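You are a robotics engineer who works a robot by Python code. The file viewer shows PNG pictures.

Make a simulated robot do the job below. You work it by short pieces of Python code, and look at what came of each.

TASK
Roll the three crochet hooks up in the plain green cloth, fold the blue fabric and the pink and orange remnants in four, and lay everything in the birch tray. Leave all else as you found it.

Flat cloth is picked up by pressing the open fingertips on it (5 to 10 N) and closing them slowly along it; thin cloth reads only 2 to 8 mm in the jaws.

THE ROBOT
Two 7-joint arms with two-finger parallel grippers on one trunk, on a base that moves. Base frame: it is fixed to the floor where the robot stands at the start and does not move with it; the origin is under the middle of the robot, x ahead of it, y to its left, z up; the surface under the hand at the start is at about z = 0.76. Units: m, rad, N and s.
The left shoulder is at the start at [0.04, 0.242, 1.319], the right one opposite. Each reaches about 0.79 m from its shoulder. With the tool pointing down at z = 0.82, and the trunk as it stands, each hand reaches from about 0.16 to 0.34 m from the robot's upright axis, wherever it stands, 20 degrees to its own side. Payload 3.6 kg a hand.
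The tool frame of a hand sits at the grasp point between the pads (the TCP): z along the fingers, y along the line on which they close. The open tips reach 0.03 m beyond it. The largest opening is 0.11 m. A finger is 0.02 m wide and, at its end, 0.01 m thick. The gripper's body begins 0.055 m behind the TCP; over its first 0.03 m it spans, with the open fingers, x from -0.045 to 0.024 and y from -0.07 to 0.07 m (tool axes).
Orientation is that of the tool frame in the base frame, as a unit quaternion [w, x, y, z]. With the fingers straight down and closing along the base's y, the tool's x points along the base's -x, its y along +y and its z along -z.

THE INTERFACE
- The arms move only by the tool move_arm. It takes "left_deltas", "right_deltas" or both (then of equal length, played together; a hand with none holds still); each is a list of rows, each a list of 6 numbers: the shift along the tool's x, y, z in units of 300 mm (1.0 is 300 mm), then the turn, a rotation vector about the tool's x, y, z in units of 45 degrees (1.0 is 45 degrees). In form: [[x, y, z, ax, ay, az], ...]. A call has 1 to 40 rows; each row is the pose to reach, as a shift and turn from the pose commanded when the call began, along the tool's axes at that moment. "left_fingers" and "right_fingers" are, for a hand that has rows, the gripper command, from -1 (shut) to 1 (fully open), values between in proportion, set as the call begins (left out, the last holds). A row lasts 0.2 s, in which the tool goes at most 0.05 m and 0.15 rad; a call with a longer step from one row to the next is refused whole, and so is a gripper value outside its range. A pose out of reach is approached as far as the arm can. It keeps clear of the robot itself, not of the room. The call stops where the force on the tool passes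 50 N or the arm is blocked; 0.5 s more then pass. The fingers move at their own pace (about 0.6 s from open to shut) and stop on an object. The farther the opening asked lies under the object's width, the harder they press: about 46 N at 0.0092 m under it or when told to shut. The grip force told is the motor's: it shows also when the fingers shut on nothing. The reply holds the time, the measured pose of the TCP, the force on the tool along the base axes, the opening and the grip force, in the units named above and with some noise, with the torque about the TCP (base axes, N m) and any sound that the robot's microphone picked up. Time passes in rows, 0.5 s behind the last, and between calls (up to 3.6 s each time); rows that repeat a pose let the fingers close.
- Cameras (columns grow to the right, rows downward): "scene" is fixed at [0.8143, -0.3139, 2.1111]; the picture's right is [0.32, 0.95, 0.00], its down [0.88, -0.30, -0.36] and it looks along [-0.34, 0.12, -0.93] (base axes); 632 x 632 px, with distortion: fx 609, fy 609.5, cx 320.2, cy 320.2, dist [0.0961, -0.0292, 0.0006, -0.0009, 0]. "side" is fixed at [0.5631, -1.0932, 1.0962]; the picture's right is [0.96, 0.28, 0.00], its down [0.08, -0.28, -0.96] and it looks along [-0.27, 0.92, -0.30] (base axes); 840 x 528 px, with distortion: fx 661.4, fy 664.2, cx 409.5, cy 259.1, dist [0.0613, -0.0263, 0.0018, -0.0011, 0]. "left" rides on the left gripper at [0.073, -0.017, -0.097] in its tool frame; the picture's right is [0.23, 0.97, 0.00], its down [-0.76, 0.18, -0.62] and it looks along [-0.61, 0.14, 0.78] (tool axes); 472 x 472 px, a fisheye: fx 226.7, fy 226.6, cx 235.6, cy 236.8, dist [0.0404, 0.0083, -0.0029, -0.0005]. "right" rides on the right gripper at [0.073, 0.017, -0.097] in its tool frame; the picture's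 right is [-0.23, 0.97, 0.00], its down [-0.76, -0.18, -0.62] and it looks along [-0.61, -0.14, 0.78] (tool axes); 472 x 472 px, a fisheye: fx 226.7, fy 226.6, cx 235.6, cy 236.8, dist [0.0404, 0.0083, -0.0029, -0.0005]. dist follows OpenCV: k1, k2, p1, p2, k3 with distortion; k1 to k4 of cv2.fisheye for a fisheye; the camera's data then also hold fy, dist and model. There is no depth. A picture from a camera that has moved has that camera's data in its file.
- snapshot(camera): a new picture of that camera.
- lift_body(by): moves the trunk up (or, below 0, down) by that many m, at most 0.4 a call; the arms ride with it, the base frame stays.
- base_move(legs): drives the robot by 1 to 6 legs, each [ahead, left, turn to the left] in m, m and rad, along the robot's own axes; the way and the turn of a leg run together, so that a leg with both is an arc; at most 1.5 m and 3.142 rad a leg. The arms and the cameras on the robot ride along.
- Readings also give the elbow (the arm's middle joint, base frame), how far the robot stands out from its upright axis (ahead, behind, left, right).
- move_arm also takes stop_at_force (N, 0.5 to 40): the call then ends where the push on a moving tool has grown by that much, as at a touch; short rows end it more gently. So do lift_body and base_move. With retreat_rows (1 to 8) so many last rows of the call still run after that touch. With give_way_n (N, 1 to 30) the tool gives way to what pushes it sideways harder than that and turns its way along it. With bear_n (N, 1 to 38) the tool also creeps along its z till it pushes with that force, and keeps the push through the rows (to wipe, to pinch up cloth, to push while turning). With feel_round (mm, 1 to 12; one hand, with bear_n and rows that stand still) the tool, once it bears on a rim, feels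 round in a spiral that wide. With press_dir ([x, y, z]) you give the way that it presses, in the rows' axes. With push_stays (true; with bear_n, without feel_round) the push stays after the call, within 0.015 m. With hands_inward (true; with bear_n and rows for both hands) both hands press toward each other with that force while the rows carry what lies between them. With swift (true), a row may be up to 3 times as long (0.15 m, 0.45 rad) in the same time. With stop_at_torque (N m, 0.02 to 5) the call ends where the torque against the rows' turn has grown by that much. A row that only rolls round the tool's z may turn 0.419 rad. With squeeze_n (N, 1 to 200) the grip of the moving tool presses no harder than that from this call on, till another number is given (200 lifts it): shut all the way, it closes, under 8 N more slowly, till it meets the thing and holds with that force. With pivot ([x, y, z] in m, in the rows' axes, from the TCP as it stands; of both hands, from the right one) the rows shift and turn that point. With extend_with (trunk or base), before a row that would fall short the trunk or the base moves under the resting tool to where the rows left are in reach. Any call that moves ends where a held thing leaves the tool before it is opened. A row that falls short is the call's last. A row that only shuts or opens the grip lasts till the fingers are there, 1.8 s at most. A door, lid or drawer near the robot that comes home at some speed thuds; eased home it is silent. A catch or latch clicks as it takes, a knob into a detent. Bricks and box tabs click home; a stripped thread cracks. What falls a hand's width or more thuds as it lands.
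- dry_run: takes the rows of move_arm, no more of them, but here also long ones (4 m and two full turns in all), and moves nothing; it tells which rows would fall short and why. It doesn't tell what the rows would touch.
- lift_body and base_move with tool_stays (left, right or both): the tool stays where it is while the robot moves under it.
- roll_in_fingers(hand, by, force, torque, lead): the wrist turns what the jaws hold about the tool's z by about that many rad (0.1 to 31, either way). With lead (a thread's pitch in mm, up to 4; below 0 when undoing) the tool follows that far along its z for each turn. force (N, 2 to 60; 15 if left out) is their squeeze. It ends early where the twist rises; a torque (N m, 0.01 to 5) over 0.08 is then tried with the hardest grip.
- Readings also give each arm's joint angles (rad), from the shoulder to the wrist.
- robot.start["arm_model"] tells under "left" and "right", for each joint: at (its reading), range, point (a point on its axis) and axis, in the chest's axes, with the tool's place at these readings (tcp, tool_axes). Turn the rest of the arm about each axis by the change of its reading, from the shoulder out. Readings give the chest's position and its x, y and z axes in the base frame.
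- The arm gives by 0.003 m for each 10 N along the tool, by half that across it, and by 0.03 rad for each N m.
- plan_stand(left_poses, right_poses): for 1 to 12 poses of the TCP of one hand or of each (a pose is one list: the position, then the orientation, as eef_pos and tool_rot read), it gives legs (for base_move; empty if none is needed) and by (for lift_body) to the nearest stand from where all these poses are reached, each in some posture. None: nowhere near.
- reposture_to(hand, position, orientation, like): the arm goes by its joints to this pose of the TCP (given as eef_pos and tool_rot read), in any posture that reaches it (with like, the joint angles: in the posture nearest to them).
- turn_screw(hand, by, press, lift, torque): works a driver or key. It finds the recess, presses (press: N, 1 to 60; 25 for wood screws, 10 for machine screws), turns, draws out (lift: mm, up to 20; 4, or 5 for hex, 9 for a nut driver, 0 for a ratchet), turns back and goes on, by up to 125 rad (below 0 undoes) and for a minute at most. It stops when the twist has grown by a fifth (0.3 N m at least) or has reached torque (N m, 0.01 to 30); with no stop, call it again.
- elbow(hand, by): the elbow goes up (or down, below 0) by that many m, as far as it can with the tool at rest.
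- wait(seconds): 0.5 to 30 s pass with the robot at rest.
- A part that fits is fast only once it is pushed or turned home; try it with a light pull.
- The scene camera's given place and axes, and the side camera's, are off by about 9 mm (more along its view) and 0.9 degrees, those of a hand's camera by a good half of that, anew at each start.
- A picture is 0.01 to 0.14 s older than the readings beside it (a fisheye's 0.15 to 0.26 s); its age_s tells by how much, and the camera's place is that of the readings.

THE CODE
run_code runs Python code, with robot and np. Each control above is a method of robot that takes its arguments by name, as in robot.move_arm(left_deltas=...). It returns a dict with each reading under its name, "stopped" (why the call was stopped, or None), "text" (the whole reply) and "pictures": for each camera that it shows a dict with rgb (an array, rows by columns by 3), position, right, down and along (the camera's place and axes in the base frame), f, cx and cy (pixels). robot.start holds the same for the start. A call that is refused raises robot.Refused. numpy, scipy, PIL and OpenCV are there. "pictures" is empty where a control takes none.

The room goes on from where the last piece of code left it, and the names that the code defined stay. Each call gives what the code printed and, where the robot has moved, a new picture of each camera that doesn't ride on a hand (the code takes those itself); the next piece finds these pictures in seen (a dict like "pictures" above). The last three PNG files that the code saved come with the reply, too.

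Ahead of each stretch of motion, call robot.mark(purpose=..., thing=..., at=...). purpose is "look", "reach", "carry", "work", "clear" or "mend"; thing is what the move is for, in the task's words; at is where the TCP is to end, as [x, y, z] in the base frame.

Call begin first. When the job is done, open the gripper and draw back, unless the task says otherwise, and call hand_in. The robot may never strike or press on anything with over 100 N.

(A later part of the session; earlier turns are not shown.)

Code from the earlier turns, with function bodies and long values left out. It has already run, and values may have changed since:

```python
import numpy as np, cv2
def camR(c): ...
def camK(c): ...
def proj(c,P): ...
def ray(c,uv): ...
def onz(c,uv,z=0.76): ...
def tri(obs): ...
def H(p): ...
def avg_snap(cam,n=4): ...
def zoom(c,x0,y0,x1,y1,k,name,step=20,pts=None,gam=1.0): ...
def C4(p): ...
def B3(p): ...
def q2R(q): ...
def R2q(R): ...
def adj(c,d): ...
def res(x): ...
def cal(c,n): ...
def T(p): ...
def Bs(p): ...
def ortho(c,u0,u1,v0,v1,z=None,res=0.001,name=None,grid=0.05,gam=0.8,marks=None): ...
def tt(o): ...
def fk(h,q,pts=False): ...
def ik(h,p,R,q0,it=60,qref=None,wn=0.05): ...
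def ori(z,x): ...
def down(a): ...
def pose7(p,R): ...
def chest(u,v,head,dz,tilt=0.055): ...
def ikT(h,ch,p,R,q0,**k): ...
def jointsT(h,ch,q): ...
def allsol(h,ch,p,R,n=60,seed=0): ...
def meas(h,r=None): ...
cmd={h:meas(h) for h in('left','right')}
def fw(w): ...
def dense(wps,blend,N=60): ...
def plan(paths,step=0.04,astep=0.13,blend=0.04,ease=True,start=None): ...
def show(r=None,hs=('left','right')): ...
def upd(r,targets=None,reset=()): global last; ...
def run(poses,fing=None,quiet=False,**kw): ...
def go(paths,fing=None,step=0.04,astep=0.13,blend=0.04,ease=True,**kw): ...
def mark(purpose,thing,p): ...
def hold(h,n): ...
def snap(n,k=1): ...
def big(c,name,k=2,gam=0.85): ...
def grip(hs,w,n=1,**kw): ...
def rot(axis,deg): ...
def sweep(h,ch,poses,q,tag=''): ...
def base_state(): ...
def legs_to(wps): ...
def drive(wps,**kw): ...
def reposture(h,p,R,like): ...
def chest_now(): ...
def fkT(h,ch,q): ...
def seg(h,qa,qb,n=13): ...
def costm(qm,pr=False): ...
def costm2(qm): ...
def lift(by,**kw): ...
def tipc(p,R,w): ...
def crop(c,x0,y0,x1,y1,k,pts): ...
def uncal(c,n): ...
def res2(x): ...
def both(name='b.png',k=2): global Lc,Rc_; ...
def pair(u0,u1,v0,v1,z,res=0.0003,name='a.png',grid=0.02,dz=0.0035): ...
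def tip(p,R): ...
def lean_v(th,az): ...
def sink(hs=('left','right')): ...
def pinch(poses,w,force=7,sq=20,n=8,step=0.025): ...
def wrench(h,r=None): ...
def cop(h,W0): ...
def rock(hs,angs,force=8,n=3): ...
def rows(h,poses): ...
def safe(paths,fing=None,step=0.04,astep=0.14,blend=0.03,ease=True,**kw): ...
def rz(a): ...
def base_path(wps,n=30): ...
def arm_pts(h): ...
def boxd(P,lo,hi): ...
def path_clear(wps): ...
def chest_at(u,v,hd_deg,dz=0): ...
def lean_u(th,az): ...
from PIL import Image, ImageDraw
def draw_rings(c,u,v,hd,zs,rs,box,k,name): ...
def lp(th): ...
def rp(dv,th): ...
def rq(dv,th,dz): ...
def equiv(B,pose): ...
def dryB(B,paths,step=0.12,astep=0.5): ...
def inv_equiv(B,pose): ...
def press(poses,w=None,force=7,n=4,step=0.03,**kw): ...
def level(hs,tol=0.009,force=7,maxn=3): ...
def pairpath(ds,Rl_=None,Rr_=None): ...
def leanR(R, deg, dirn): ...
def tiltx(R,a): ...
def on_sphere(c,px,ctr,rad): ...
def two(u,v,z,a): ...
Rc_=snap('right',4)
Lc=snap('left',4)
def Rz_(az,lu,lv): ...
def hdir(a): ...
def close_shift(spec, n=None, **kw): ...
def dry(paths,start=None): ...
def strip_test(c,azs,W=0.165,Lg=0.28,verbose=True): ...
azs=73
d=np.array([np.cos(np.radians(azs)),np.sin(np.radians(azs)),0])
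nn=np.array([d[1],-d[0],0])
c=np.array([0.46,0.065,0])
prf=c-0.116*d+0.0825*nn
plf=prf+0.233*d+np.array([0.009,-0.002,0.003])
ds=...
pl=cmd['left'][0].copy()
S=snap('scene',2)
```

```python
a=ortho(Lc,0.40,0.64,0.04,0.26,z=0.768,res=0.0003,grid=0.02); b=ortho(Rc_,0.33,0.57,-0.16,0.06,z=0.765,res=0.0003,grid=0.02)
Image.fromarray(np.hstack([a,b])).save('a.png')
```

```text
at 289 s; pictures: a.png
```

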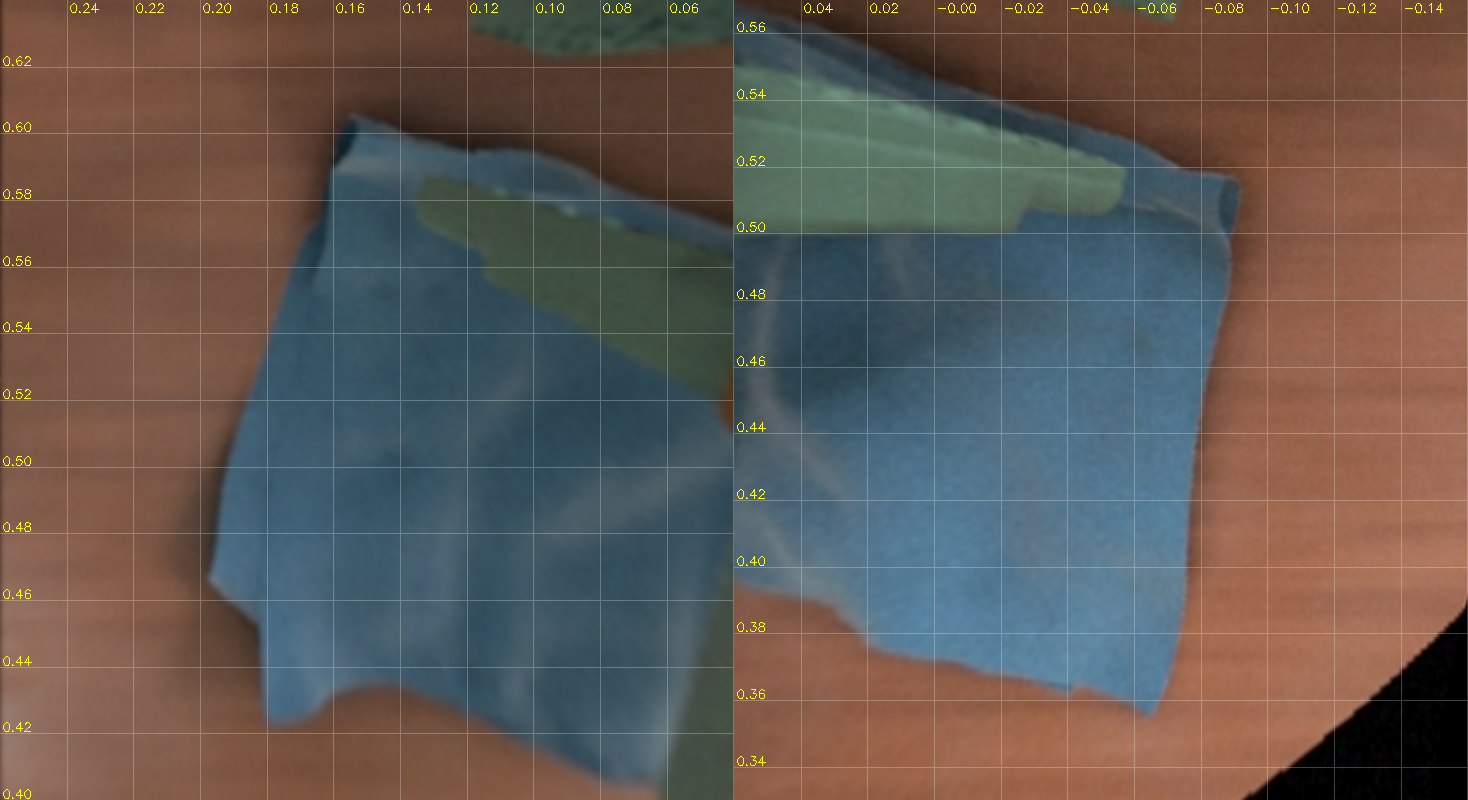

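```python
mark('reach','blue fabric',[0.585,0.165,0.85])
r=safe({'left':[(np.array([0.592,0.163,0.848]),down(-16))],
        'right':[(np.array([0.46,0.02,0.86]),down(205)),(np.array([0.455,0.185,0.845]),down(164))]},{'left':0.04,'right':0.04},step=0.04,astep=0.14,blend=0.06)
both('b.png'); pair(0.40,0.64,0.04,0.26,0.765,name='a.png')
```

```text
Traceback (most recent call last):
  File "code122", line 3, in <module>
    r=safe({'left':[(np.array([0.592,0.163,0.848]),down(-16))],
  File "code50", line 12, in safe
    ps=plan(paths,step,astep,blend,ease)
  File "code8", line 26, in plan
    cost=np.max([np.maximum(np.linalg.norm(np.diff(P,axis=0),axis=1)/step,(Rs[1:]*Rs[:-1].inv()).magnitude()/astep) for P,Rs in D.values()],0)+1e-9
         ~~~~~~^^^^^^^^^^^^^^^^^^^^^^^^^^^^^^^^^^^^^^^^^^^^^^^^^^^^^^^^^^^^^^^^^^^^^^^^^^^^^^^^^^^^^^^^^^^^^^^^^^^^^^^^^^^^^^^^^^^^^^^^^^^^^^^
ValueError: setting an array element with a sequence. The requested array has an inhomogeneous shape after 1 dimensions. The detected shape was (2,) + inhomogeneous part.
at 289 s; pictures: none, as the robot has not moved
```

```python
mark('reach','blue fabric',[0.592,0.163,0.848])
r=safe({'left':[(np.array([0.60,0.155,0.85]),down(25)),(np.array([0.592,0.163,0.848]),down(-16))],
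        'right':[(np.array([0.46,0.03,0.86]),down(205)),(np.array([0.455,0.185,0.845]),down(164))]},{'left':0.04,'right':0.04},step=0.04,astep=0.14,blend=0.06)
both('b.png'); pair(0.40,0.64,0.04,0.26,0.765,name='a.png')
```

```text
t 292.3 stopped: None
  left p [0.5917 0.1631 0.8484] z [-0.     0.002 -1.   ] x [ 0.961 -0.276 -0.001] w 0.04 g 0.1 F [-0.2  0.1  0.2] q [ 1.25  0.52 -1.42  1.56  1.74 -1.79 -1.66] el [0.46 0.42 1.07]
  right p [0.4551 0.1851 0.8453] z [-0.004 -0.    -1.   ] x [-0.961  0.276  0.004] w 0.04 g 0.0 F [0.3 0.7 0.6] q [ 1.23 -0.21 -1.59  1.35  1.69 -1.87  2.27] el [ 0.38 -0.09  1.06]
   left joints allow a turn about the tool's z of: [1.396, -4.712] | right joints allow a turn about the tool's z of: [0.698, -5.236]
at 292 s; pictures: scene, side, b.png, a.png
```

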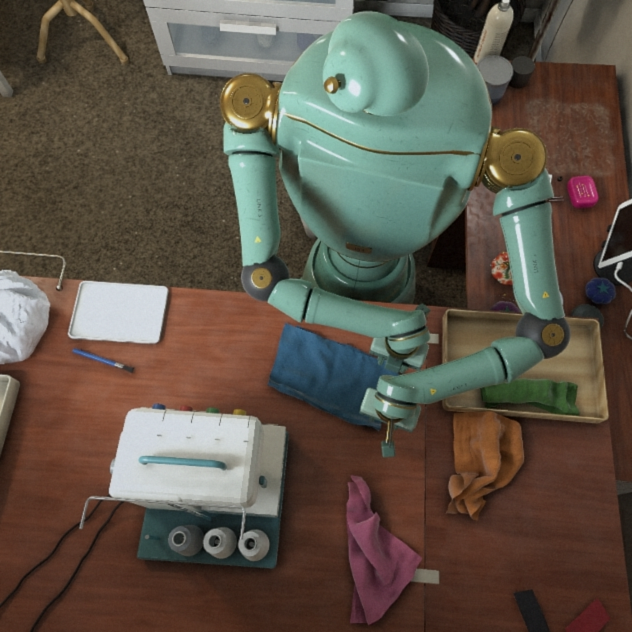

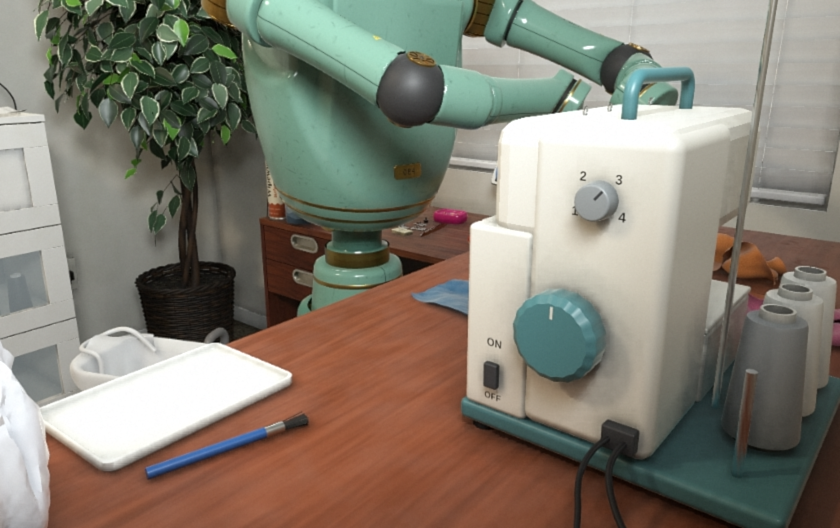

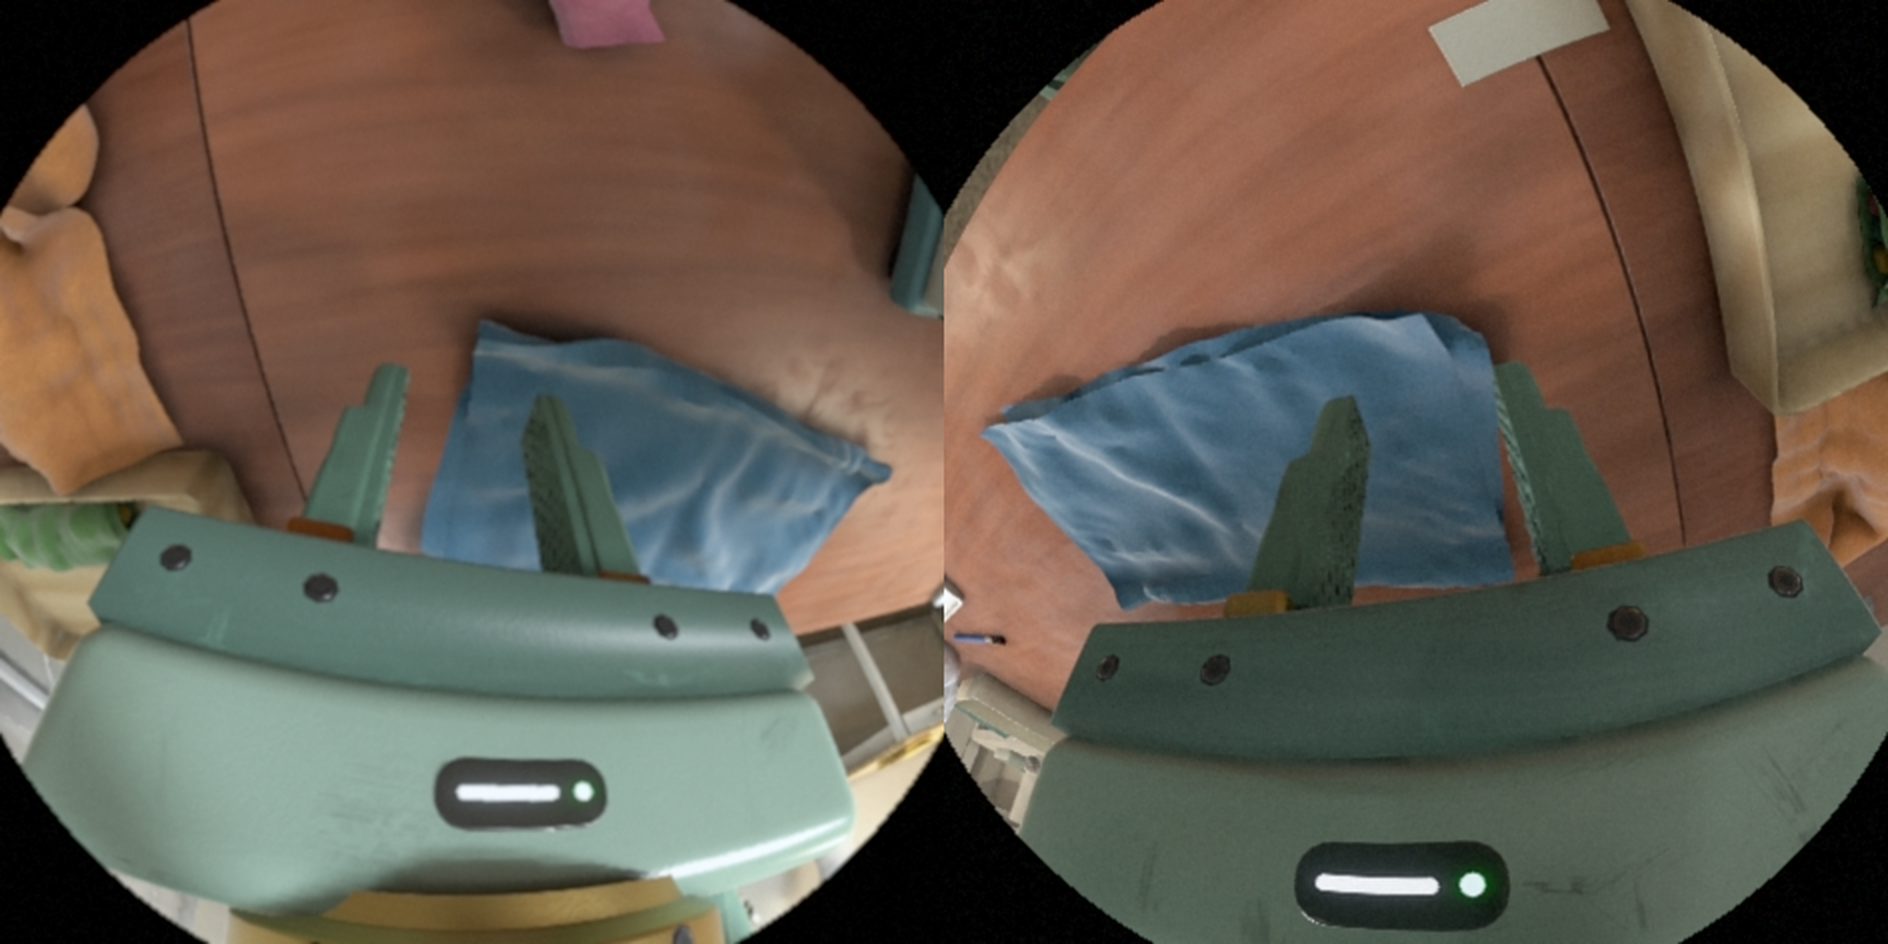

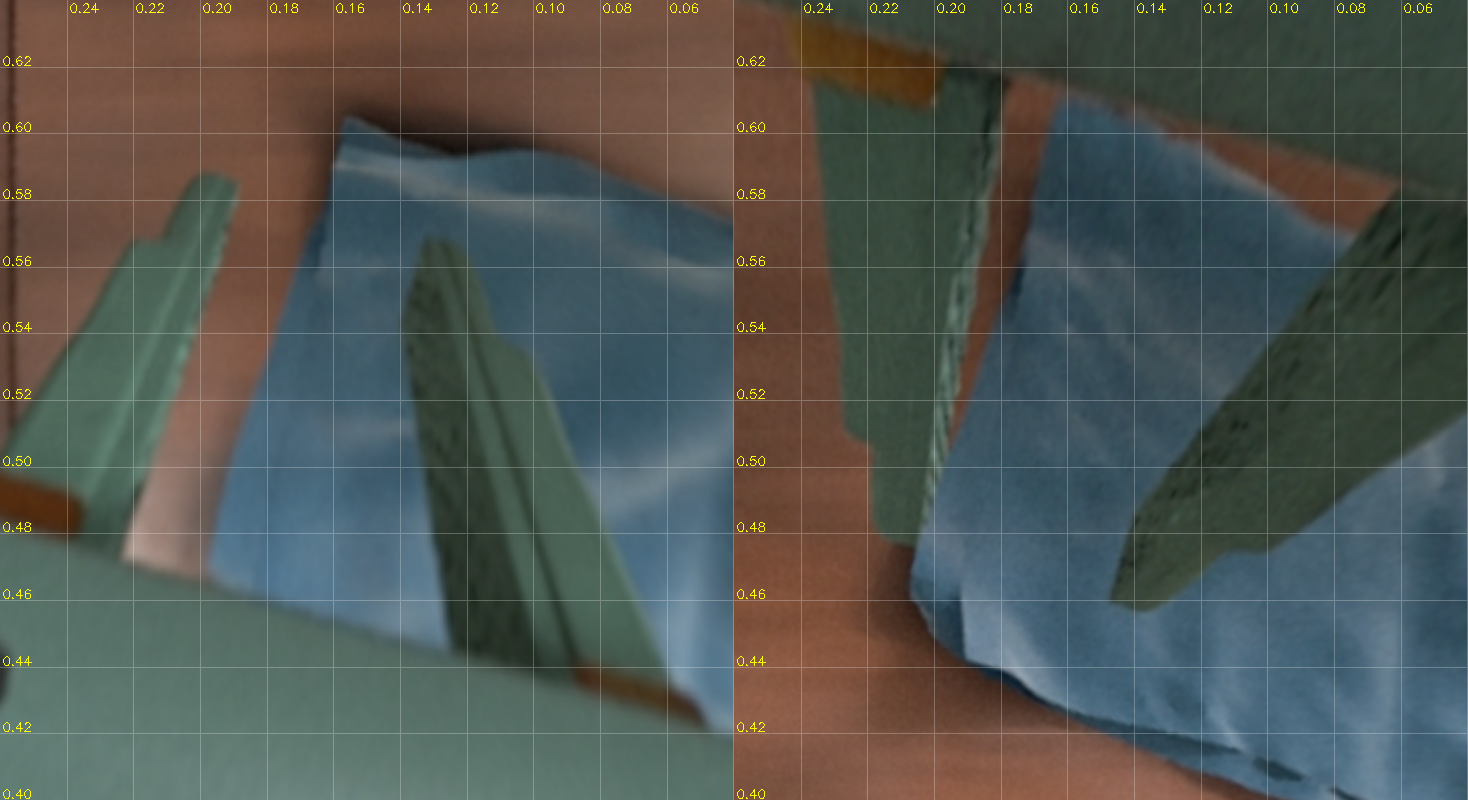

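```python
Rc_=snap('right',4); zoom(Rc_,120,130,320,240,7,'a.png',gam=0.7)
```

```text
at 292 s; pictures: a.png
```

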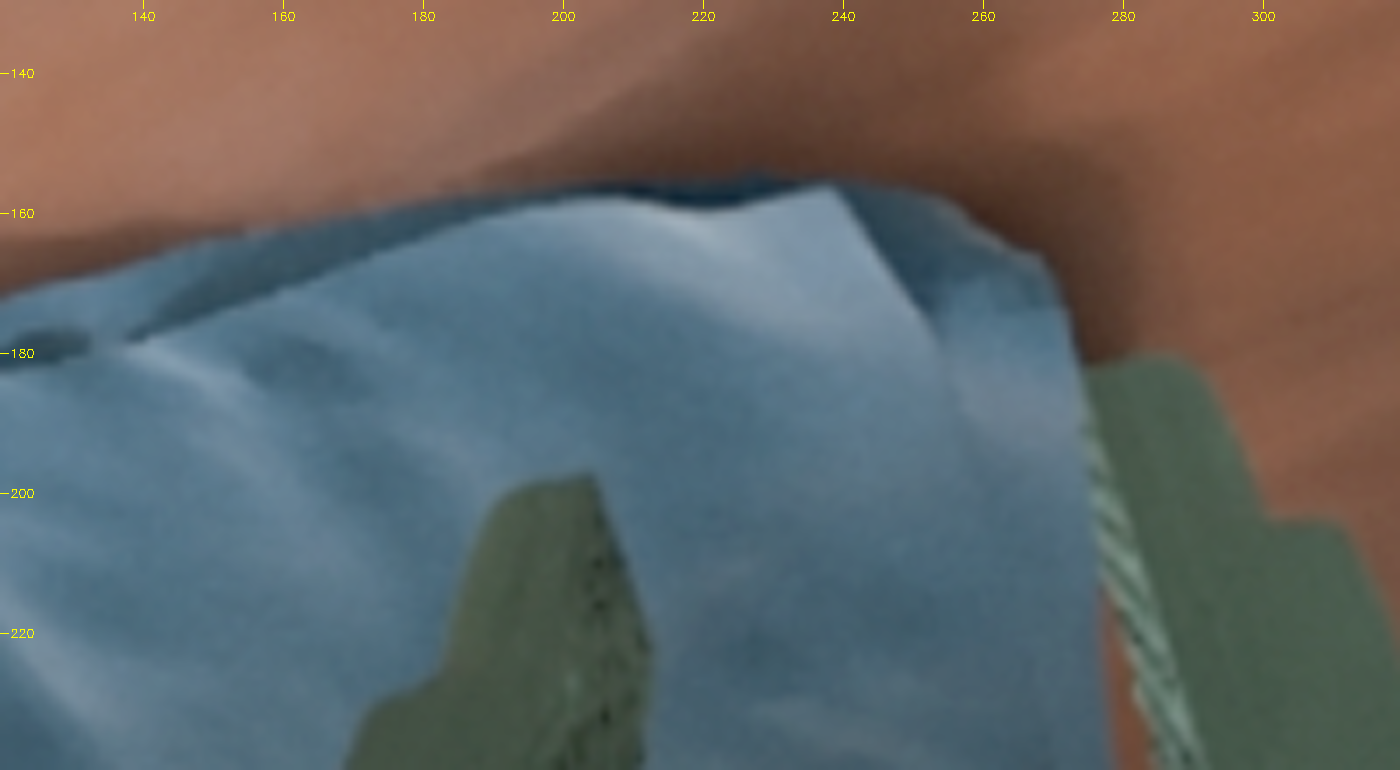

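```python
azs=74; d=np.array([np.cos(np.radians(azs)),np.sin(np.radians(azs)),0]); nn=np.array([d[1],-d[0],0])
El=np.array([0.584,0.162,0]); Er=np.array([0.475,0.2045,0])
Rl=leanR(down(azs-90),2.0,d); Rr=leanR(down(azs+90),2.0,d)
tl=El-0.008*d+[0,0,0.769]; tr=Er-0.012*d+[0,0,0.767]
mark('reach','blue fabric',tip(tl,Rl)[0])
r=press({'left':[tip(tl+[0,0,0.025],Rl),tip(tl,Rl)],'right':[tip(tr+[0,0,0.025],Rr),tip(tr,Rr)]},w=0.042,force=6,n=5,step=0.02)
both('b.png')
```

```text
t 294.8 stopped: None
  left p [0.5819 0.1551 0.7933] z [-0.01  -0.029 -1.   ] x [ 0.961 -0.277 -0.002] w 0.043 g 0.1 F [-1.6  1.2  6.4] q [ 1.14  0.48 -1.41  1.47  1.6  -1.66 -1.76] el [0.45 0.41 1.04]
  right p [0.4721 0.1935 0.7912] z [-0.006 -0.03  -1.   ] x [-0.961  0.276 -0.002] w 0.0428 g 0.1 F [-0.1 -1.3  6.5] q [ 1.13 -0.3  -1.62  1.06  1.56 -1.75  2.07] el [ 0.36 -0.06  1.04]
   left joints allow a turn about the tool's z of: [1.222, -4.712] | right joints allow a turn about the tool's z of: [0.873, -5.061]
left W0 [-0.277  -0.1153  0.3   ] cop [ 0.0061 -0.02  ] [-1.6215 -0.7037 -6.1209]
right W0 [0.0234 0.9846 0.    ] cop [0.0187 0.0365] [-0.5458 -2.4647 -6.4255]
at 295 s; pictures: scene, side, b.png
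```

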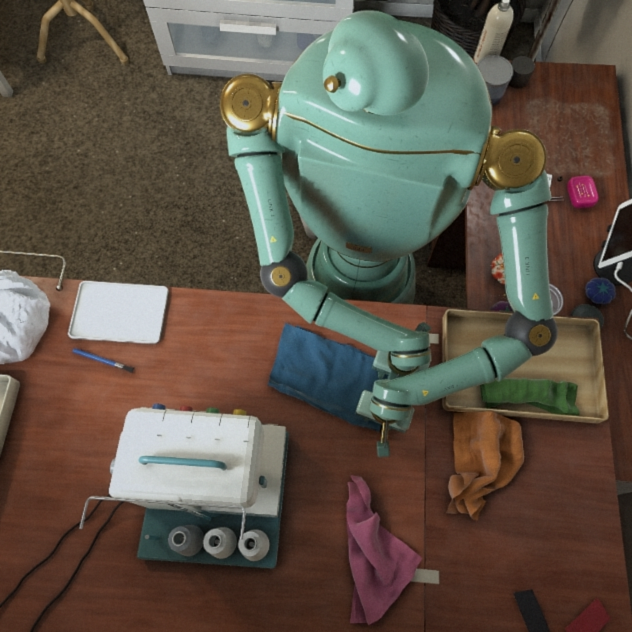

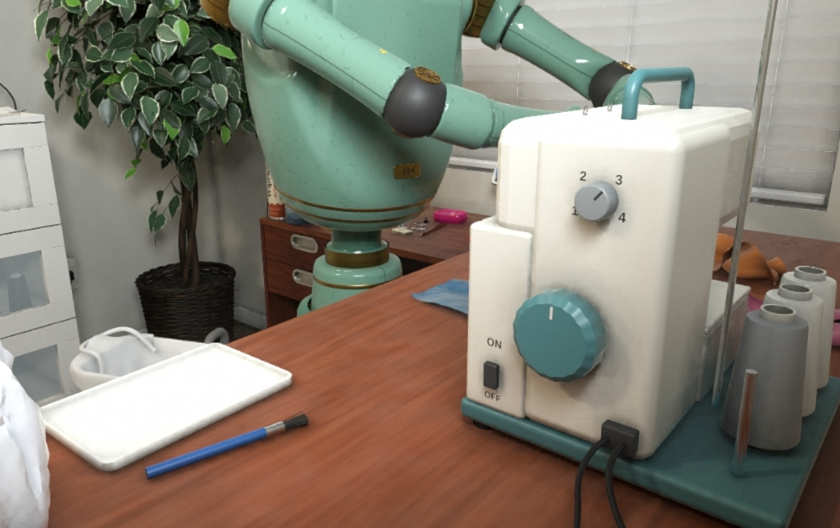

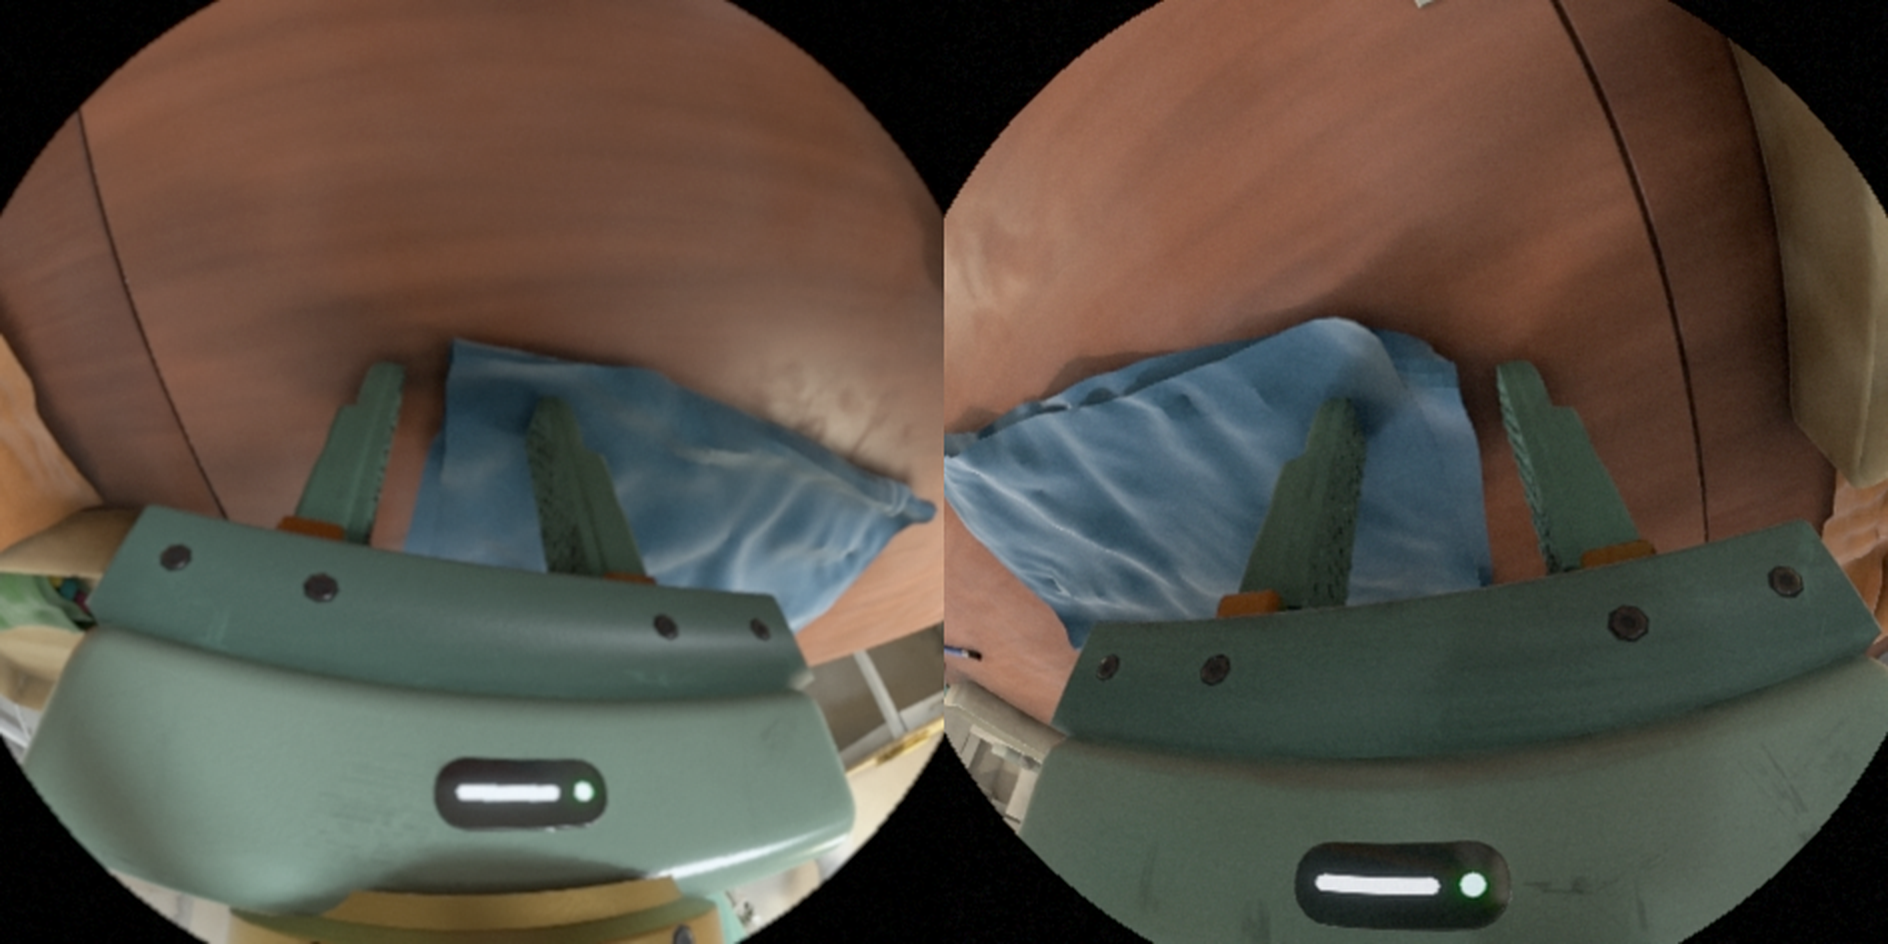

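```python
r=close_shift({'left':(-0.020*d,0.043),'right':(-0.020*d,0.043)},squeeze_n=20,bear_n=5)
both('b.png')
```

```text
t 297.8 stopped: None
  left p [0.5761 0.136  0.7937] z [-0.006 -0.032 -0.999] x [ 0.962 -0.275  0.003] w 0.0025 g 19.7 F [-0.1  1.1  4.1] q [ 1.14  0.43 -1.42  1.46  1.59 -1.67 -1.71] el [0.45 0.4  1.04]
  right p [0.4667 0.1745 0.7912] z [-0.008 -0.031 -1.   ] x [-0.962  0.275 -0.   ] w 0.0023 g 18.8 F [1.7 2.1 6.4] q [ 1.14 -0.23 -1.62  1.18  1.57 -1.77  2.11] el [ 0.36 -0.08  1.03]
   left joints allow a turn about the tool's z of: [1.222, -4.712] | right joints allow a turn about the tool's z of: [0.873, -5.061]
at 298 s; pictures: scene, side, b.png
```

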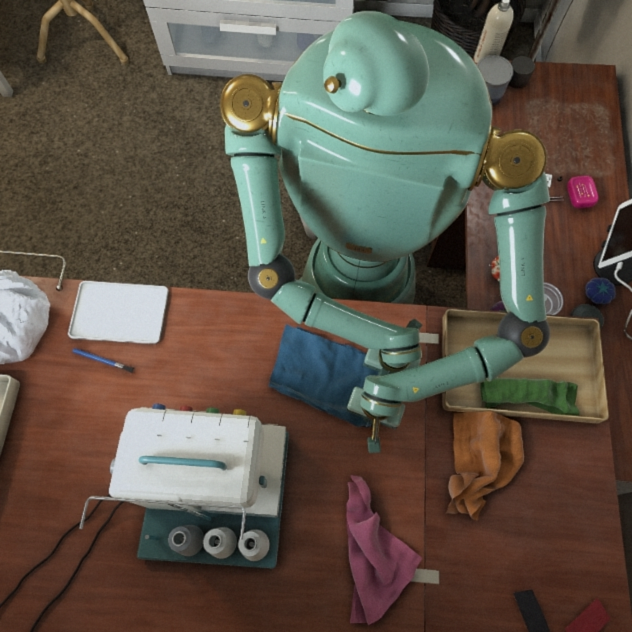

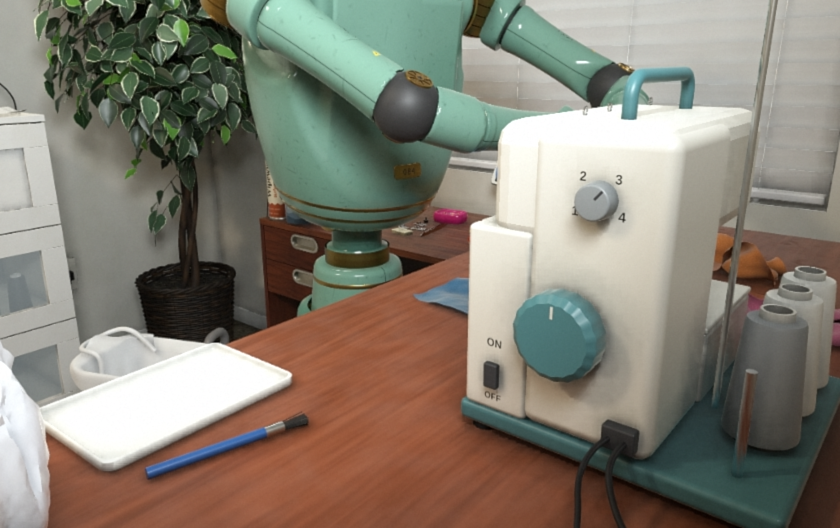

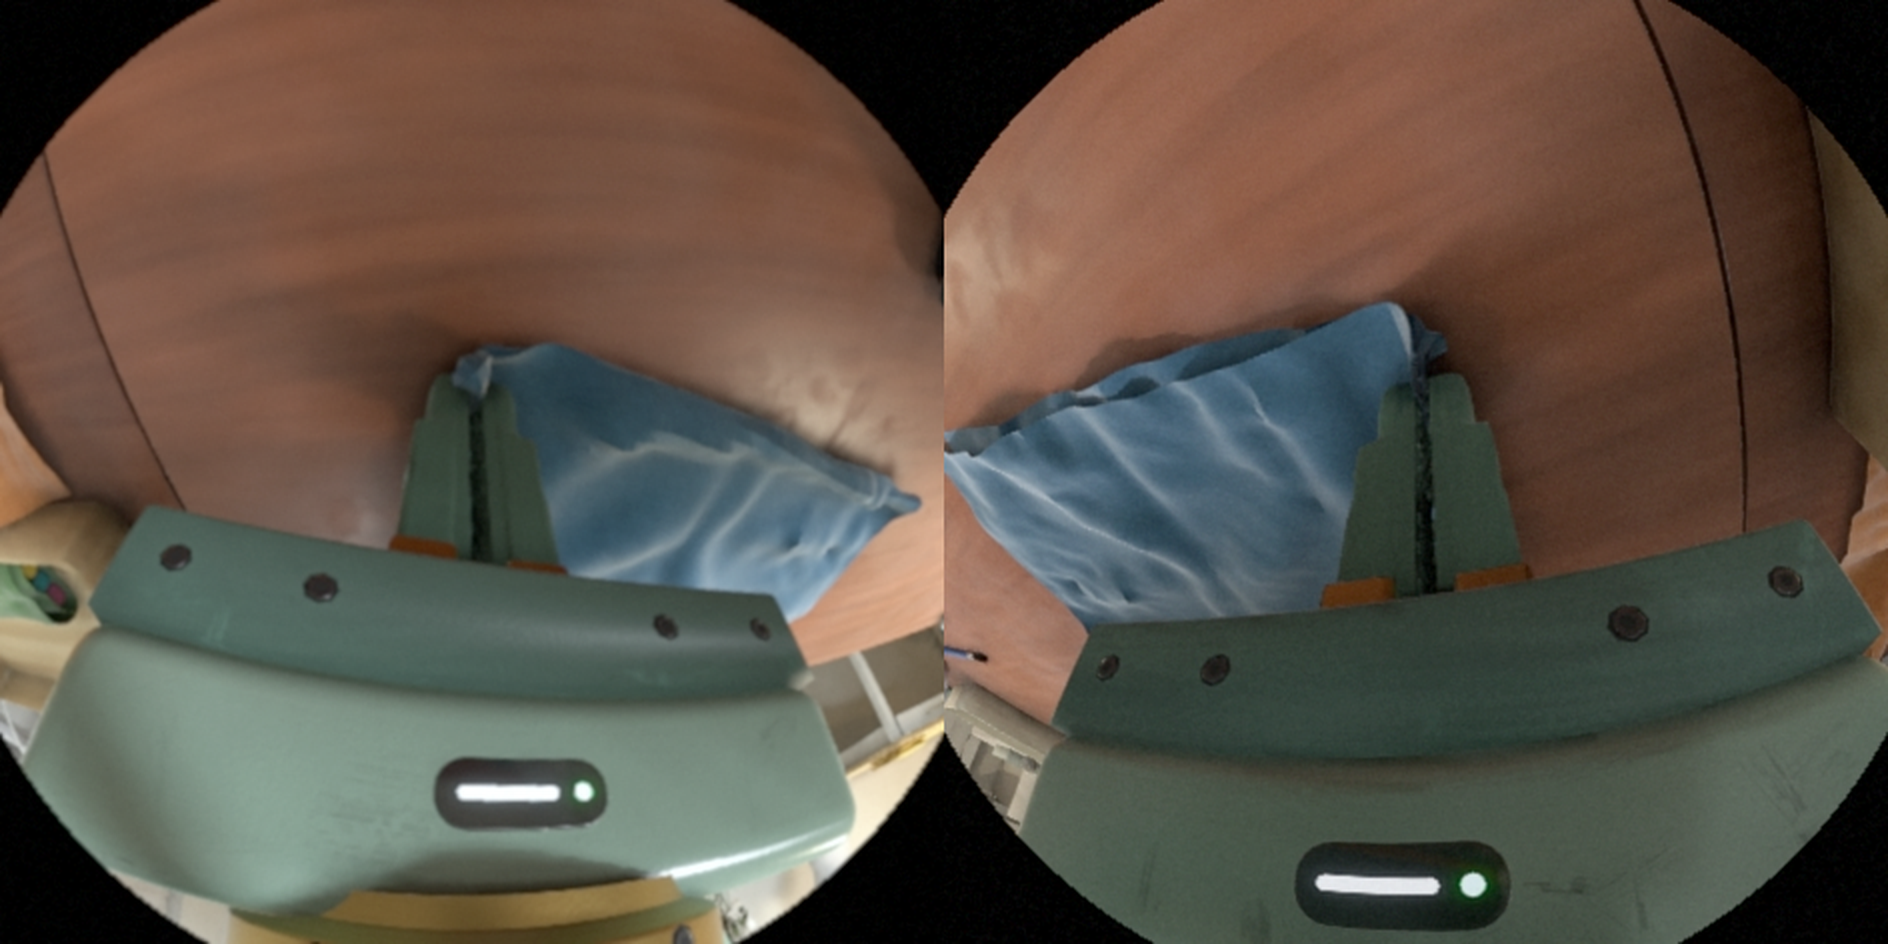

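```python
def arc(ds,lean=None):
    # ds: list of (along d, along n, height of tips over start); lean: list of degrees toward -n
    out={'left':[],'right':[]}
    for i,(a,b,z) in enumerate(ds):
        for h,t0,R in (('left',tl0,Rl),('right',tr0,Rr)):
            RR=leanR(R,lean[i],-nn) if lean is not None and lean[i] else R
            out[h].append(tip(t0+a*d+b*nn+[0,0,z],RR))
    return out
tl0=cmd['left'][0]+0.03*cmd['left'][1][:,2]; tr0=cmd['right'][0]+0.03*cmd['right'][1][:,2]
Rl=down(azs-90); Rr=down(azs+90)
print(tl0,tr0)
full=arc([(-0.008,0,0.03),(-0.04,0,0.07),(-0.10,0,0.098),(-0.15,0,0.08),(-0.19,0,0.04),(-0.205,0,0.012)],[0,0,0,4,11,12])
print(dry(full))
mark('work','blue fabric',full['left'][-1][0])
r=safe({h:v[:3] for h,v in full.items()},step=0.018,blend=0.03)
both('b.png'); S=snap('scene',2); ortho(S,0.28,0.68,-0.2,0.32,z=0.765,res=0.0005,name='a.png')
```

```text
[0.5759 0.1349 0.7625] [0.4661 0.1733 0.7593]
every row is in reach
t 300.3 stopped: None
  left p [0.5484 0.0391 0.8896] z [-0.004 -0.    -1.   ] x [ 0.962 -0.275 -0.004] w 0.0025 g 19.3 F [-2.6  1.2  0.1] q [ 1.36  0.2  -1.47  1.47  1.84 -1.9  -1.38] el [0.48 0.32 1.09]
  right p [0.4389 0.0771 0.8876] z [ 0.004 -0.004 -1.   ] x [-0.96   0.281 -0.005] w 0.0023 g 19.7 F [ 2.8 -0.2  0.3] q [ 1.35  0.15 -1.6   1.81  1.83 -1.93  2.4 ] el [ 0.39 -0.21  1.09]
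   left joints allow a turn about the tool's z of: [1.571, -4.887] | right joints allow a turn about the tool's z of: [0.698, -5.585]
at 300 s; pictures: scene, side, b.png, a.png
```

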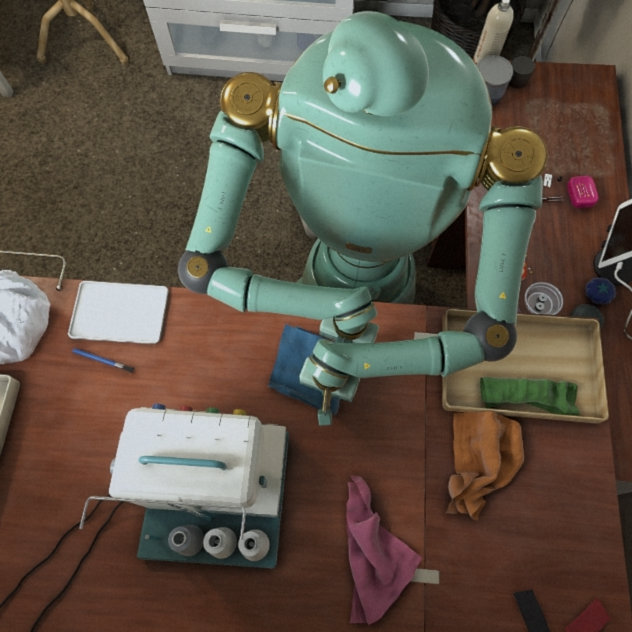

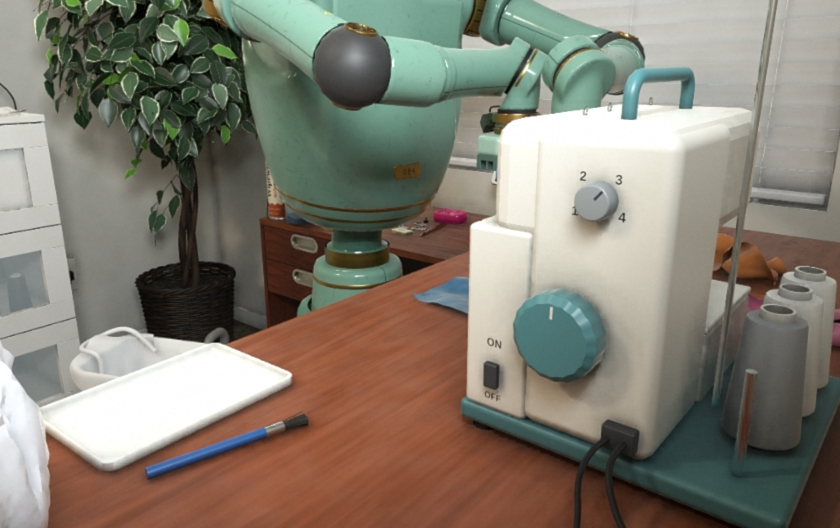

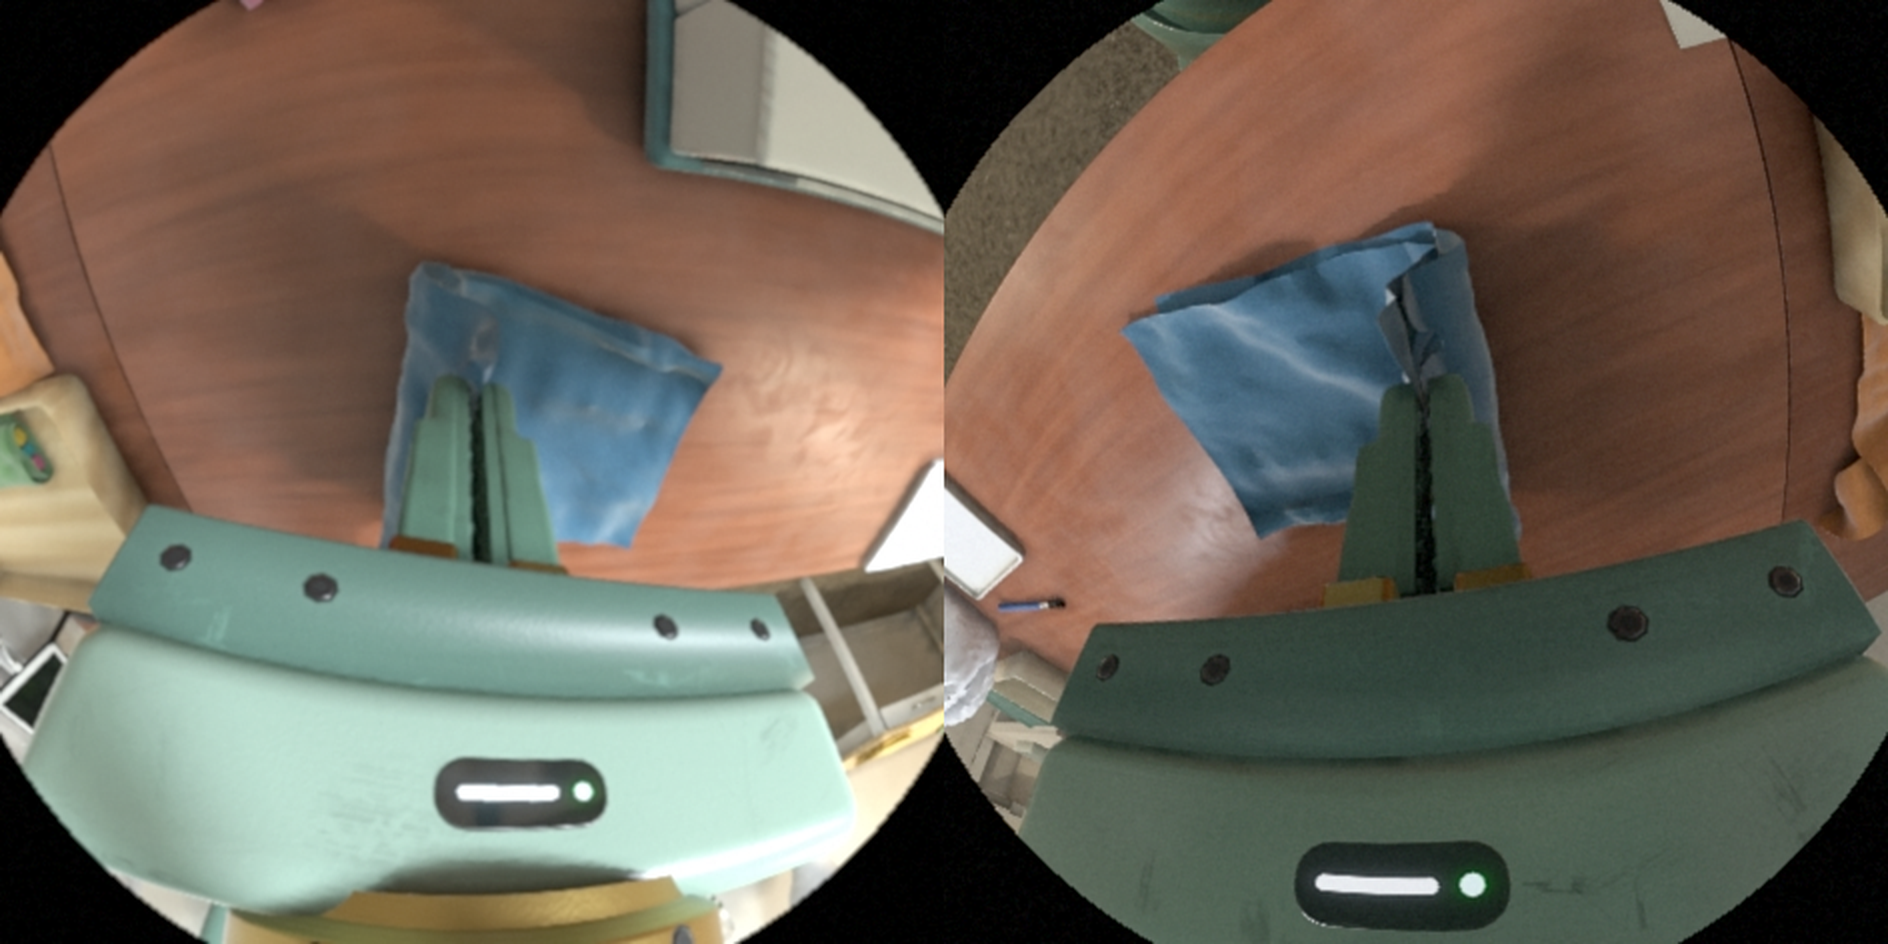

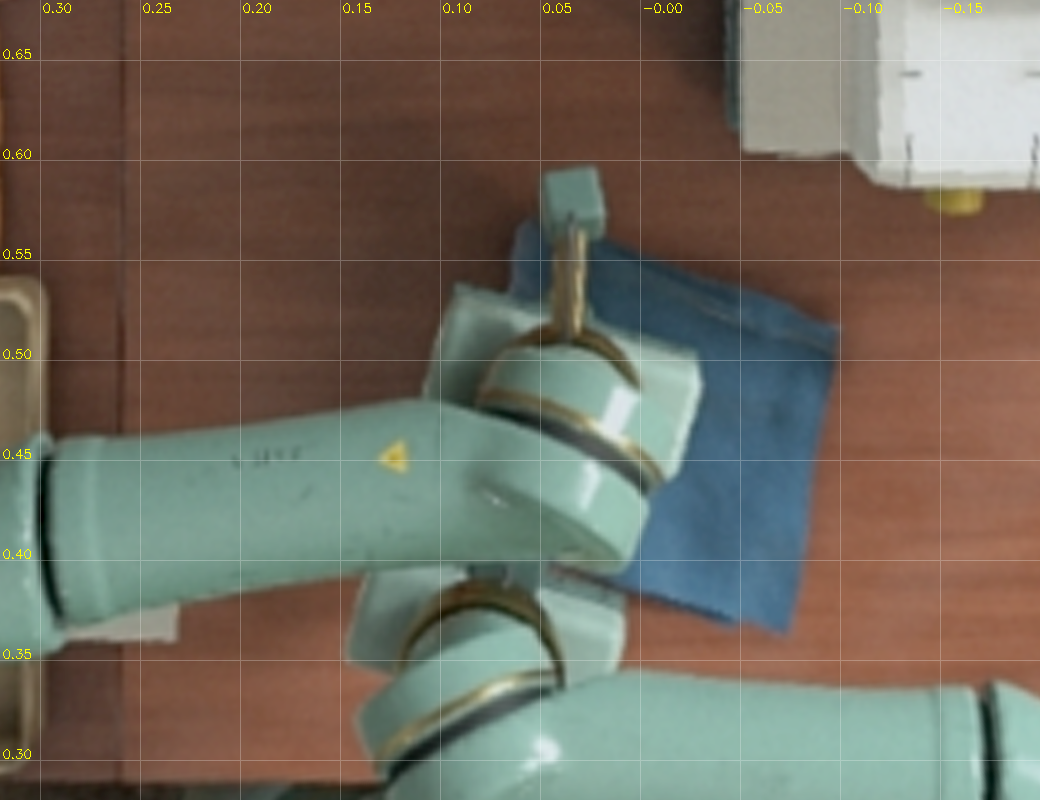

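```python
pair(0.33,0.66,-0.14,0.10,0.765,res=0.00035,name='a.png')
for nm,px,z in [('far right corner',(361,184),0.773),('near right',(315,273),0.768),('machine base corner',(326,82),0.785),('low top corner',(336,76),0.90),('low top',(382,81),0.90)]:
    print(nm,T(onz(Lc,px,z)).round(3))
for nm,px,z in [('near right top',(89,165),0.767),('near right bottom',(106,148),0.763),('far right',(156,269),0.77)]:
    print(nm,T(onz(Rc_,px,z)).round(3))
print(T(Lc['position']), T(onz(S,(324,422),0.99)), T(onz(S,(324,422),0.97)))
```

```text
far right corner [[ 0.52  -0.106  0.773]]
near right [[ 0.37  -0.076  0.768]]
machine base corner [[ 0.625 -0.045  0.785]]
low top corner [[ 0.627 -0.003  0.9  ]]
low top [[ 0.628 -0.024  0.9  ]]
near right top [[ 0.358 -0.064  0.767]]
near right bottom [[ 0.357 -0.035  0.763]]
far right [[ 0.517 -0.099  0.77 ]]
[0.6241 0.0351 0.9887] [[0.6357 0.0323 0.99  ]] [[0.6316 0.0324 0.97  ]]
at 300 s; pictures: a.png
```

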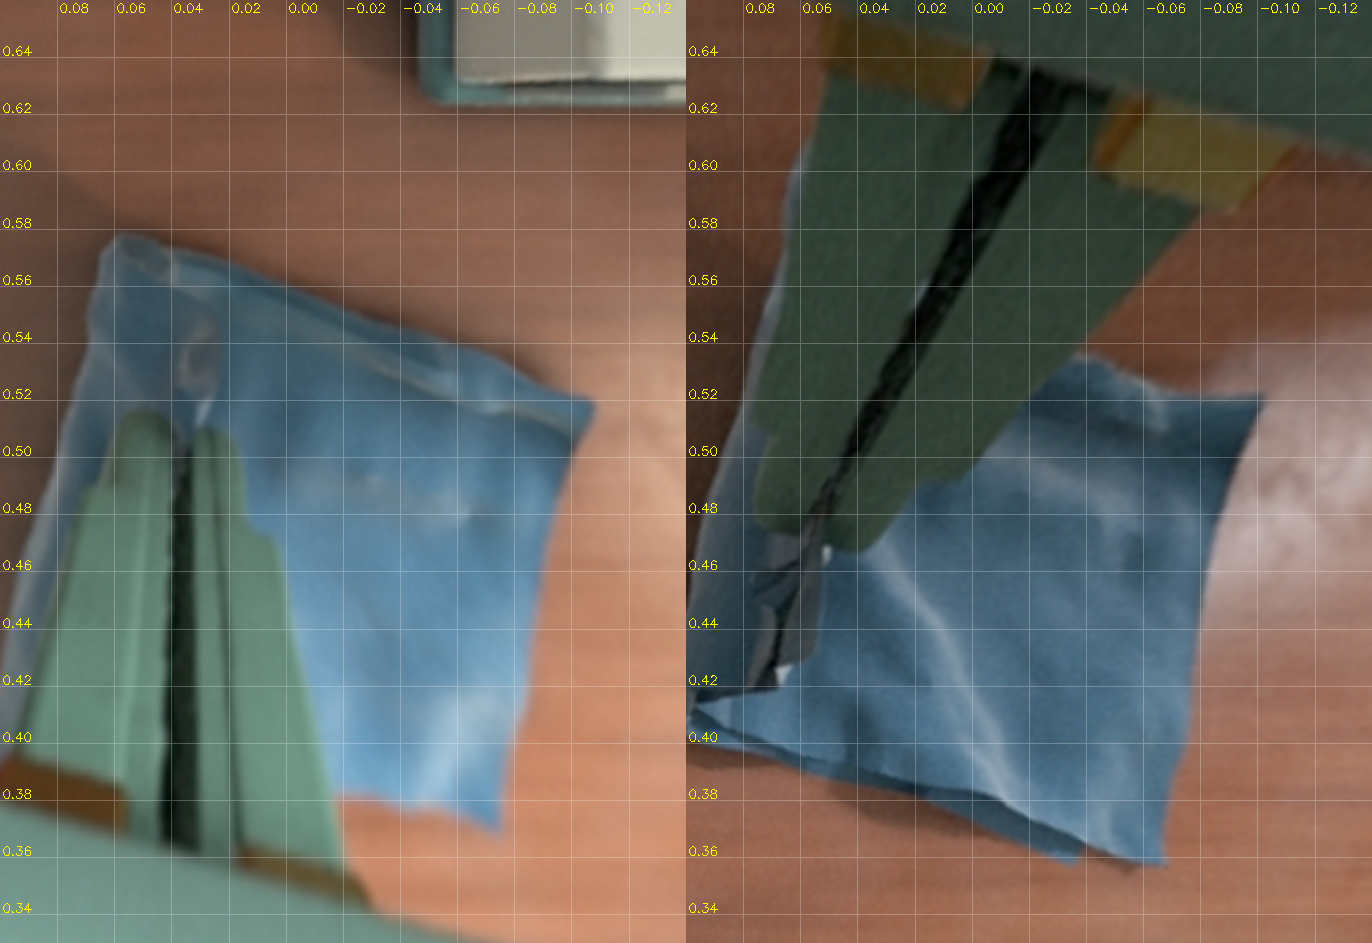

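```python
rest=arc([(-0.155,-0.002,0.078),(-0.195,-0.004,0.045),(-0.214,-0.004,0.016)],[3,6,7])
r=safe(rest,step=0.016,blend=0.03)
both('b.png'); pair(0.33,0.62,-0.14,0.10,0.77,res=0.00035,name='a.png')
```

```text
t 302.9 stopped: None
  left p [ 0.5097 -0.0693  0.8078] z [ 0.11  -0.034 -0.993] x [ 0.955 -0.272  0.115] w 0.0025 g 19.6 F [-3.2  0.7 -0.1] q [ 1.2  -0.15 -1.56  1.12  1.48 -1.67 -1.42] el [0.43 0.22 1.05]
  right p [ 0.4004 -0.0307  0.8058] z [ 0.12  -0.033 -0.992] x [-0.954  0.272 -0.124] w 0.0023 g 19.3 F [ 3.3 -0.3  0.1] q [ 1.14  0.5  -1.68  2.06  1.39 -1.81  2.29] el [ 0.32 -0.3   1.04]
   left joints allow a turn about the tool's z of: [1.571, -4.538] | right joints allow a turn about the tool's z of: [0.698, -2.967]
at 303 s; pictures: scene, side, b.png, a.png
```

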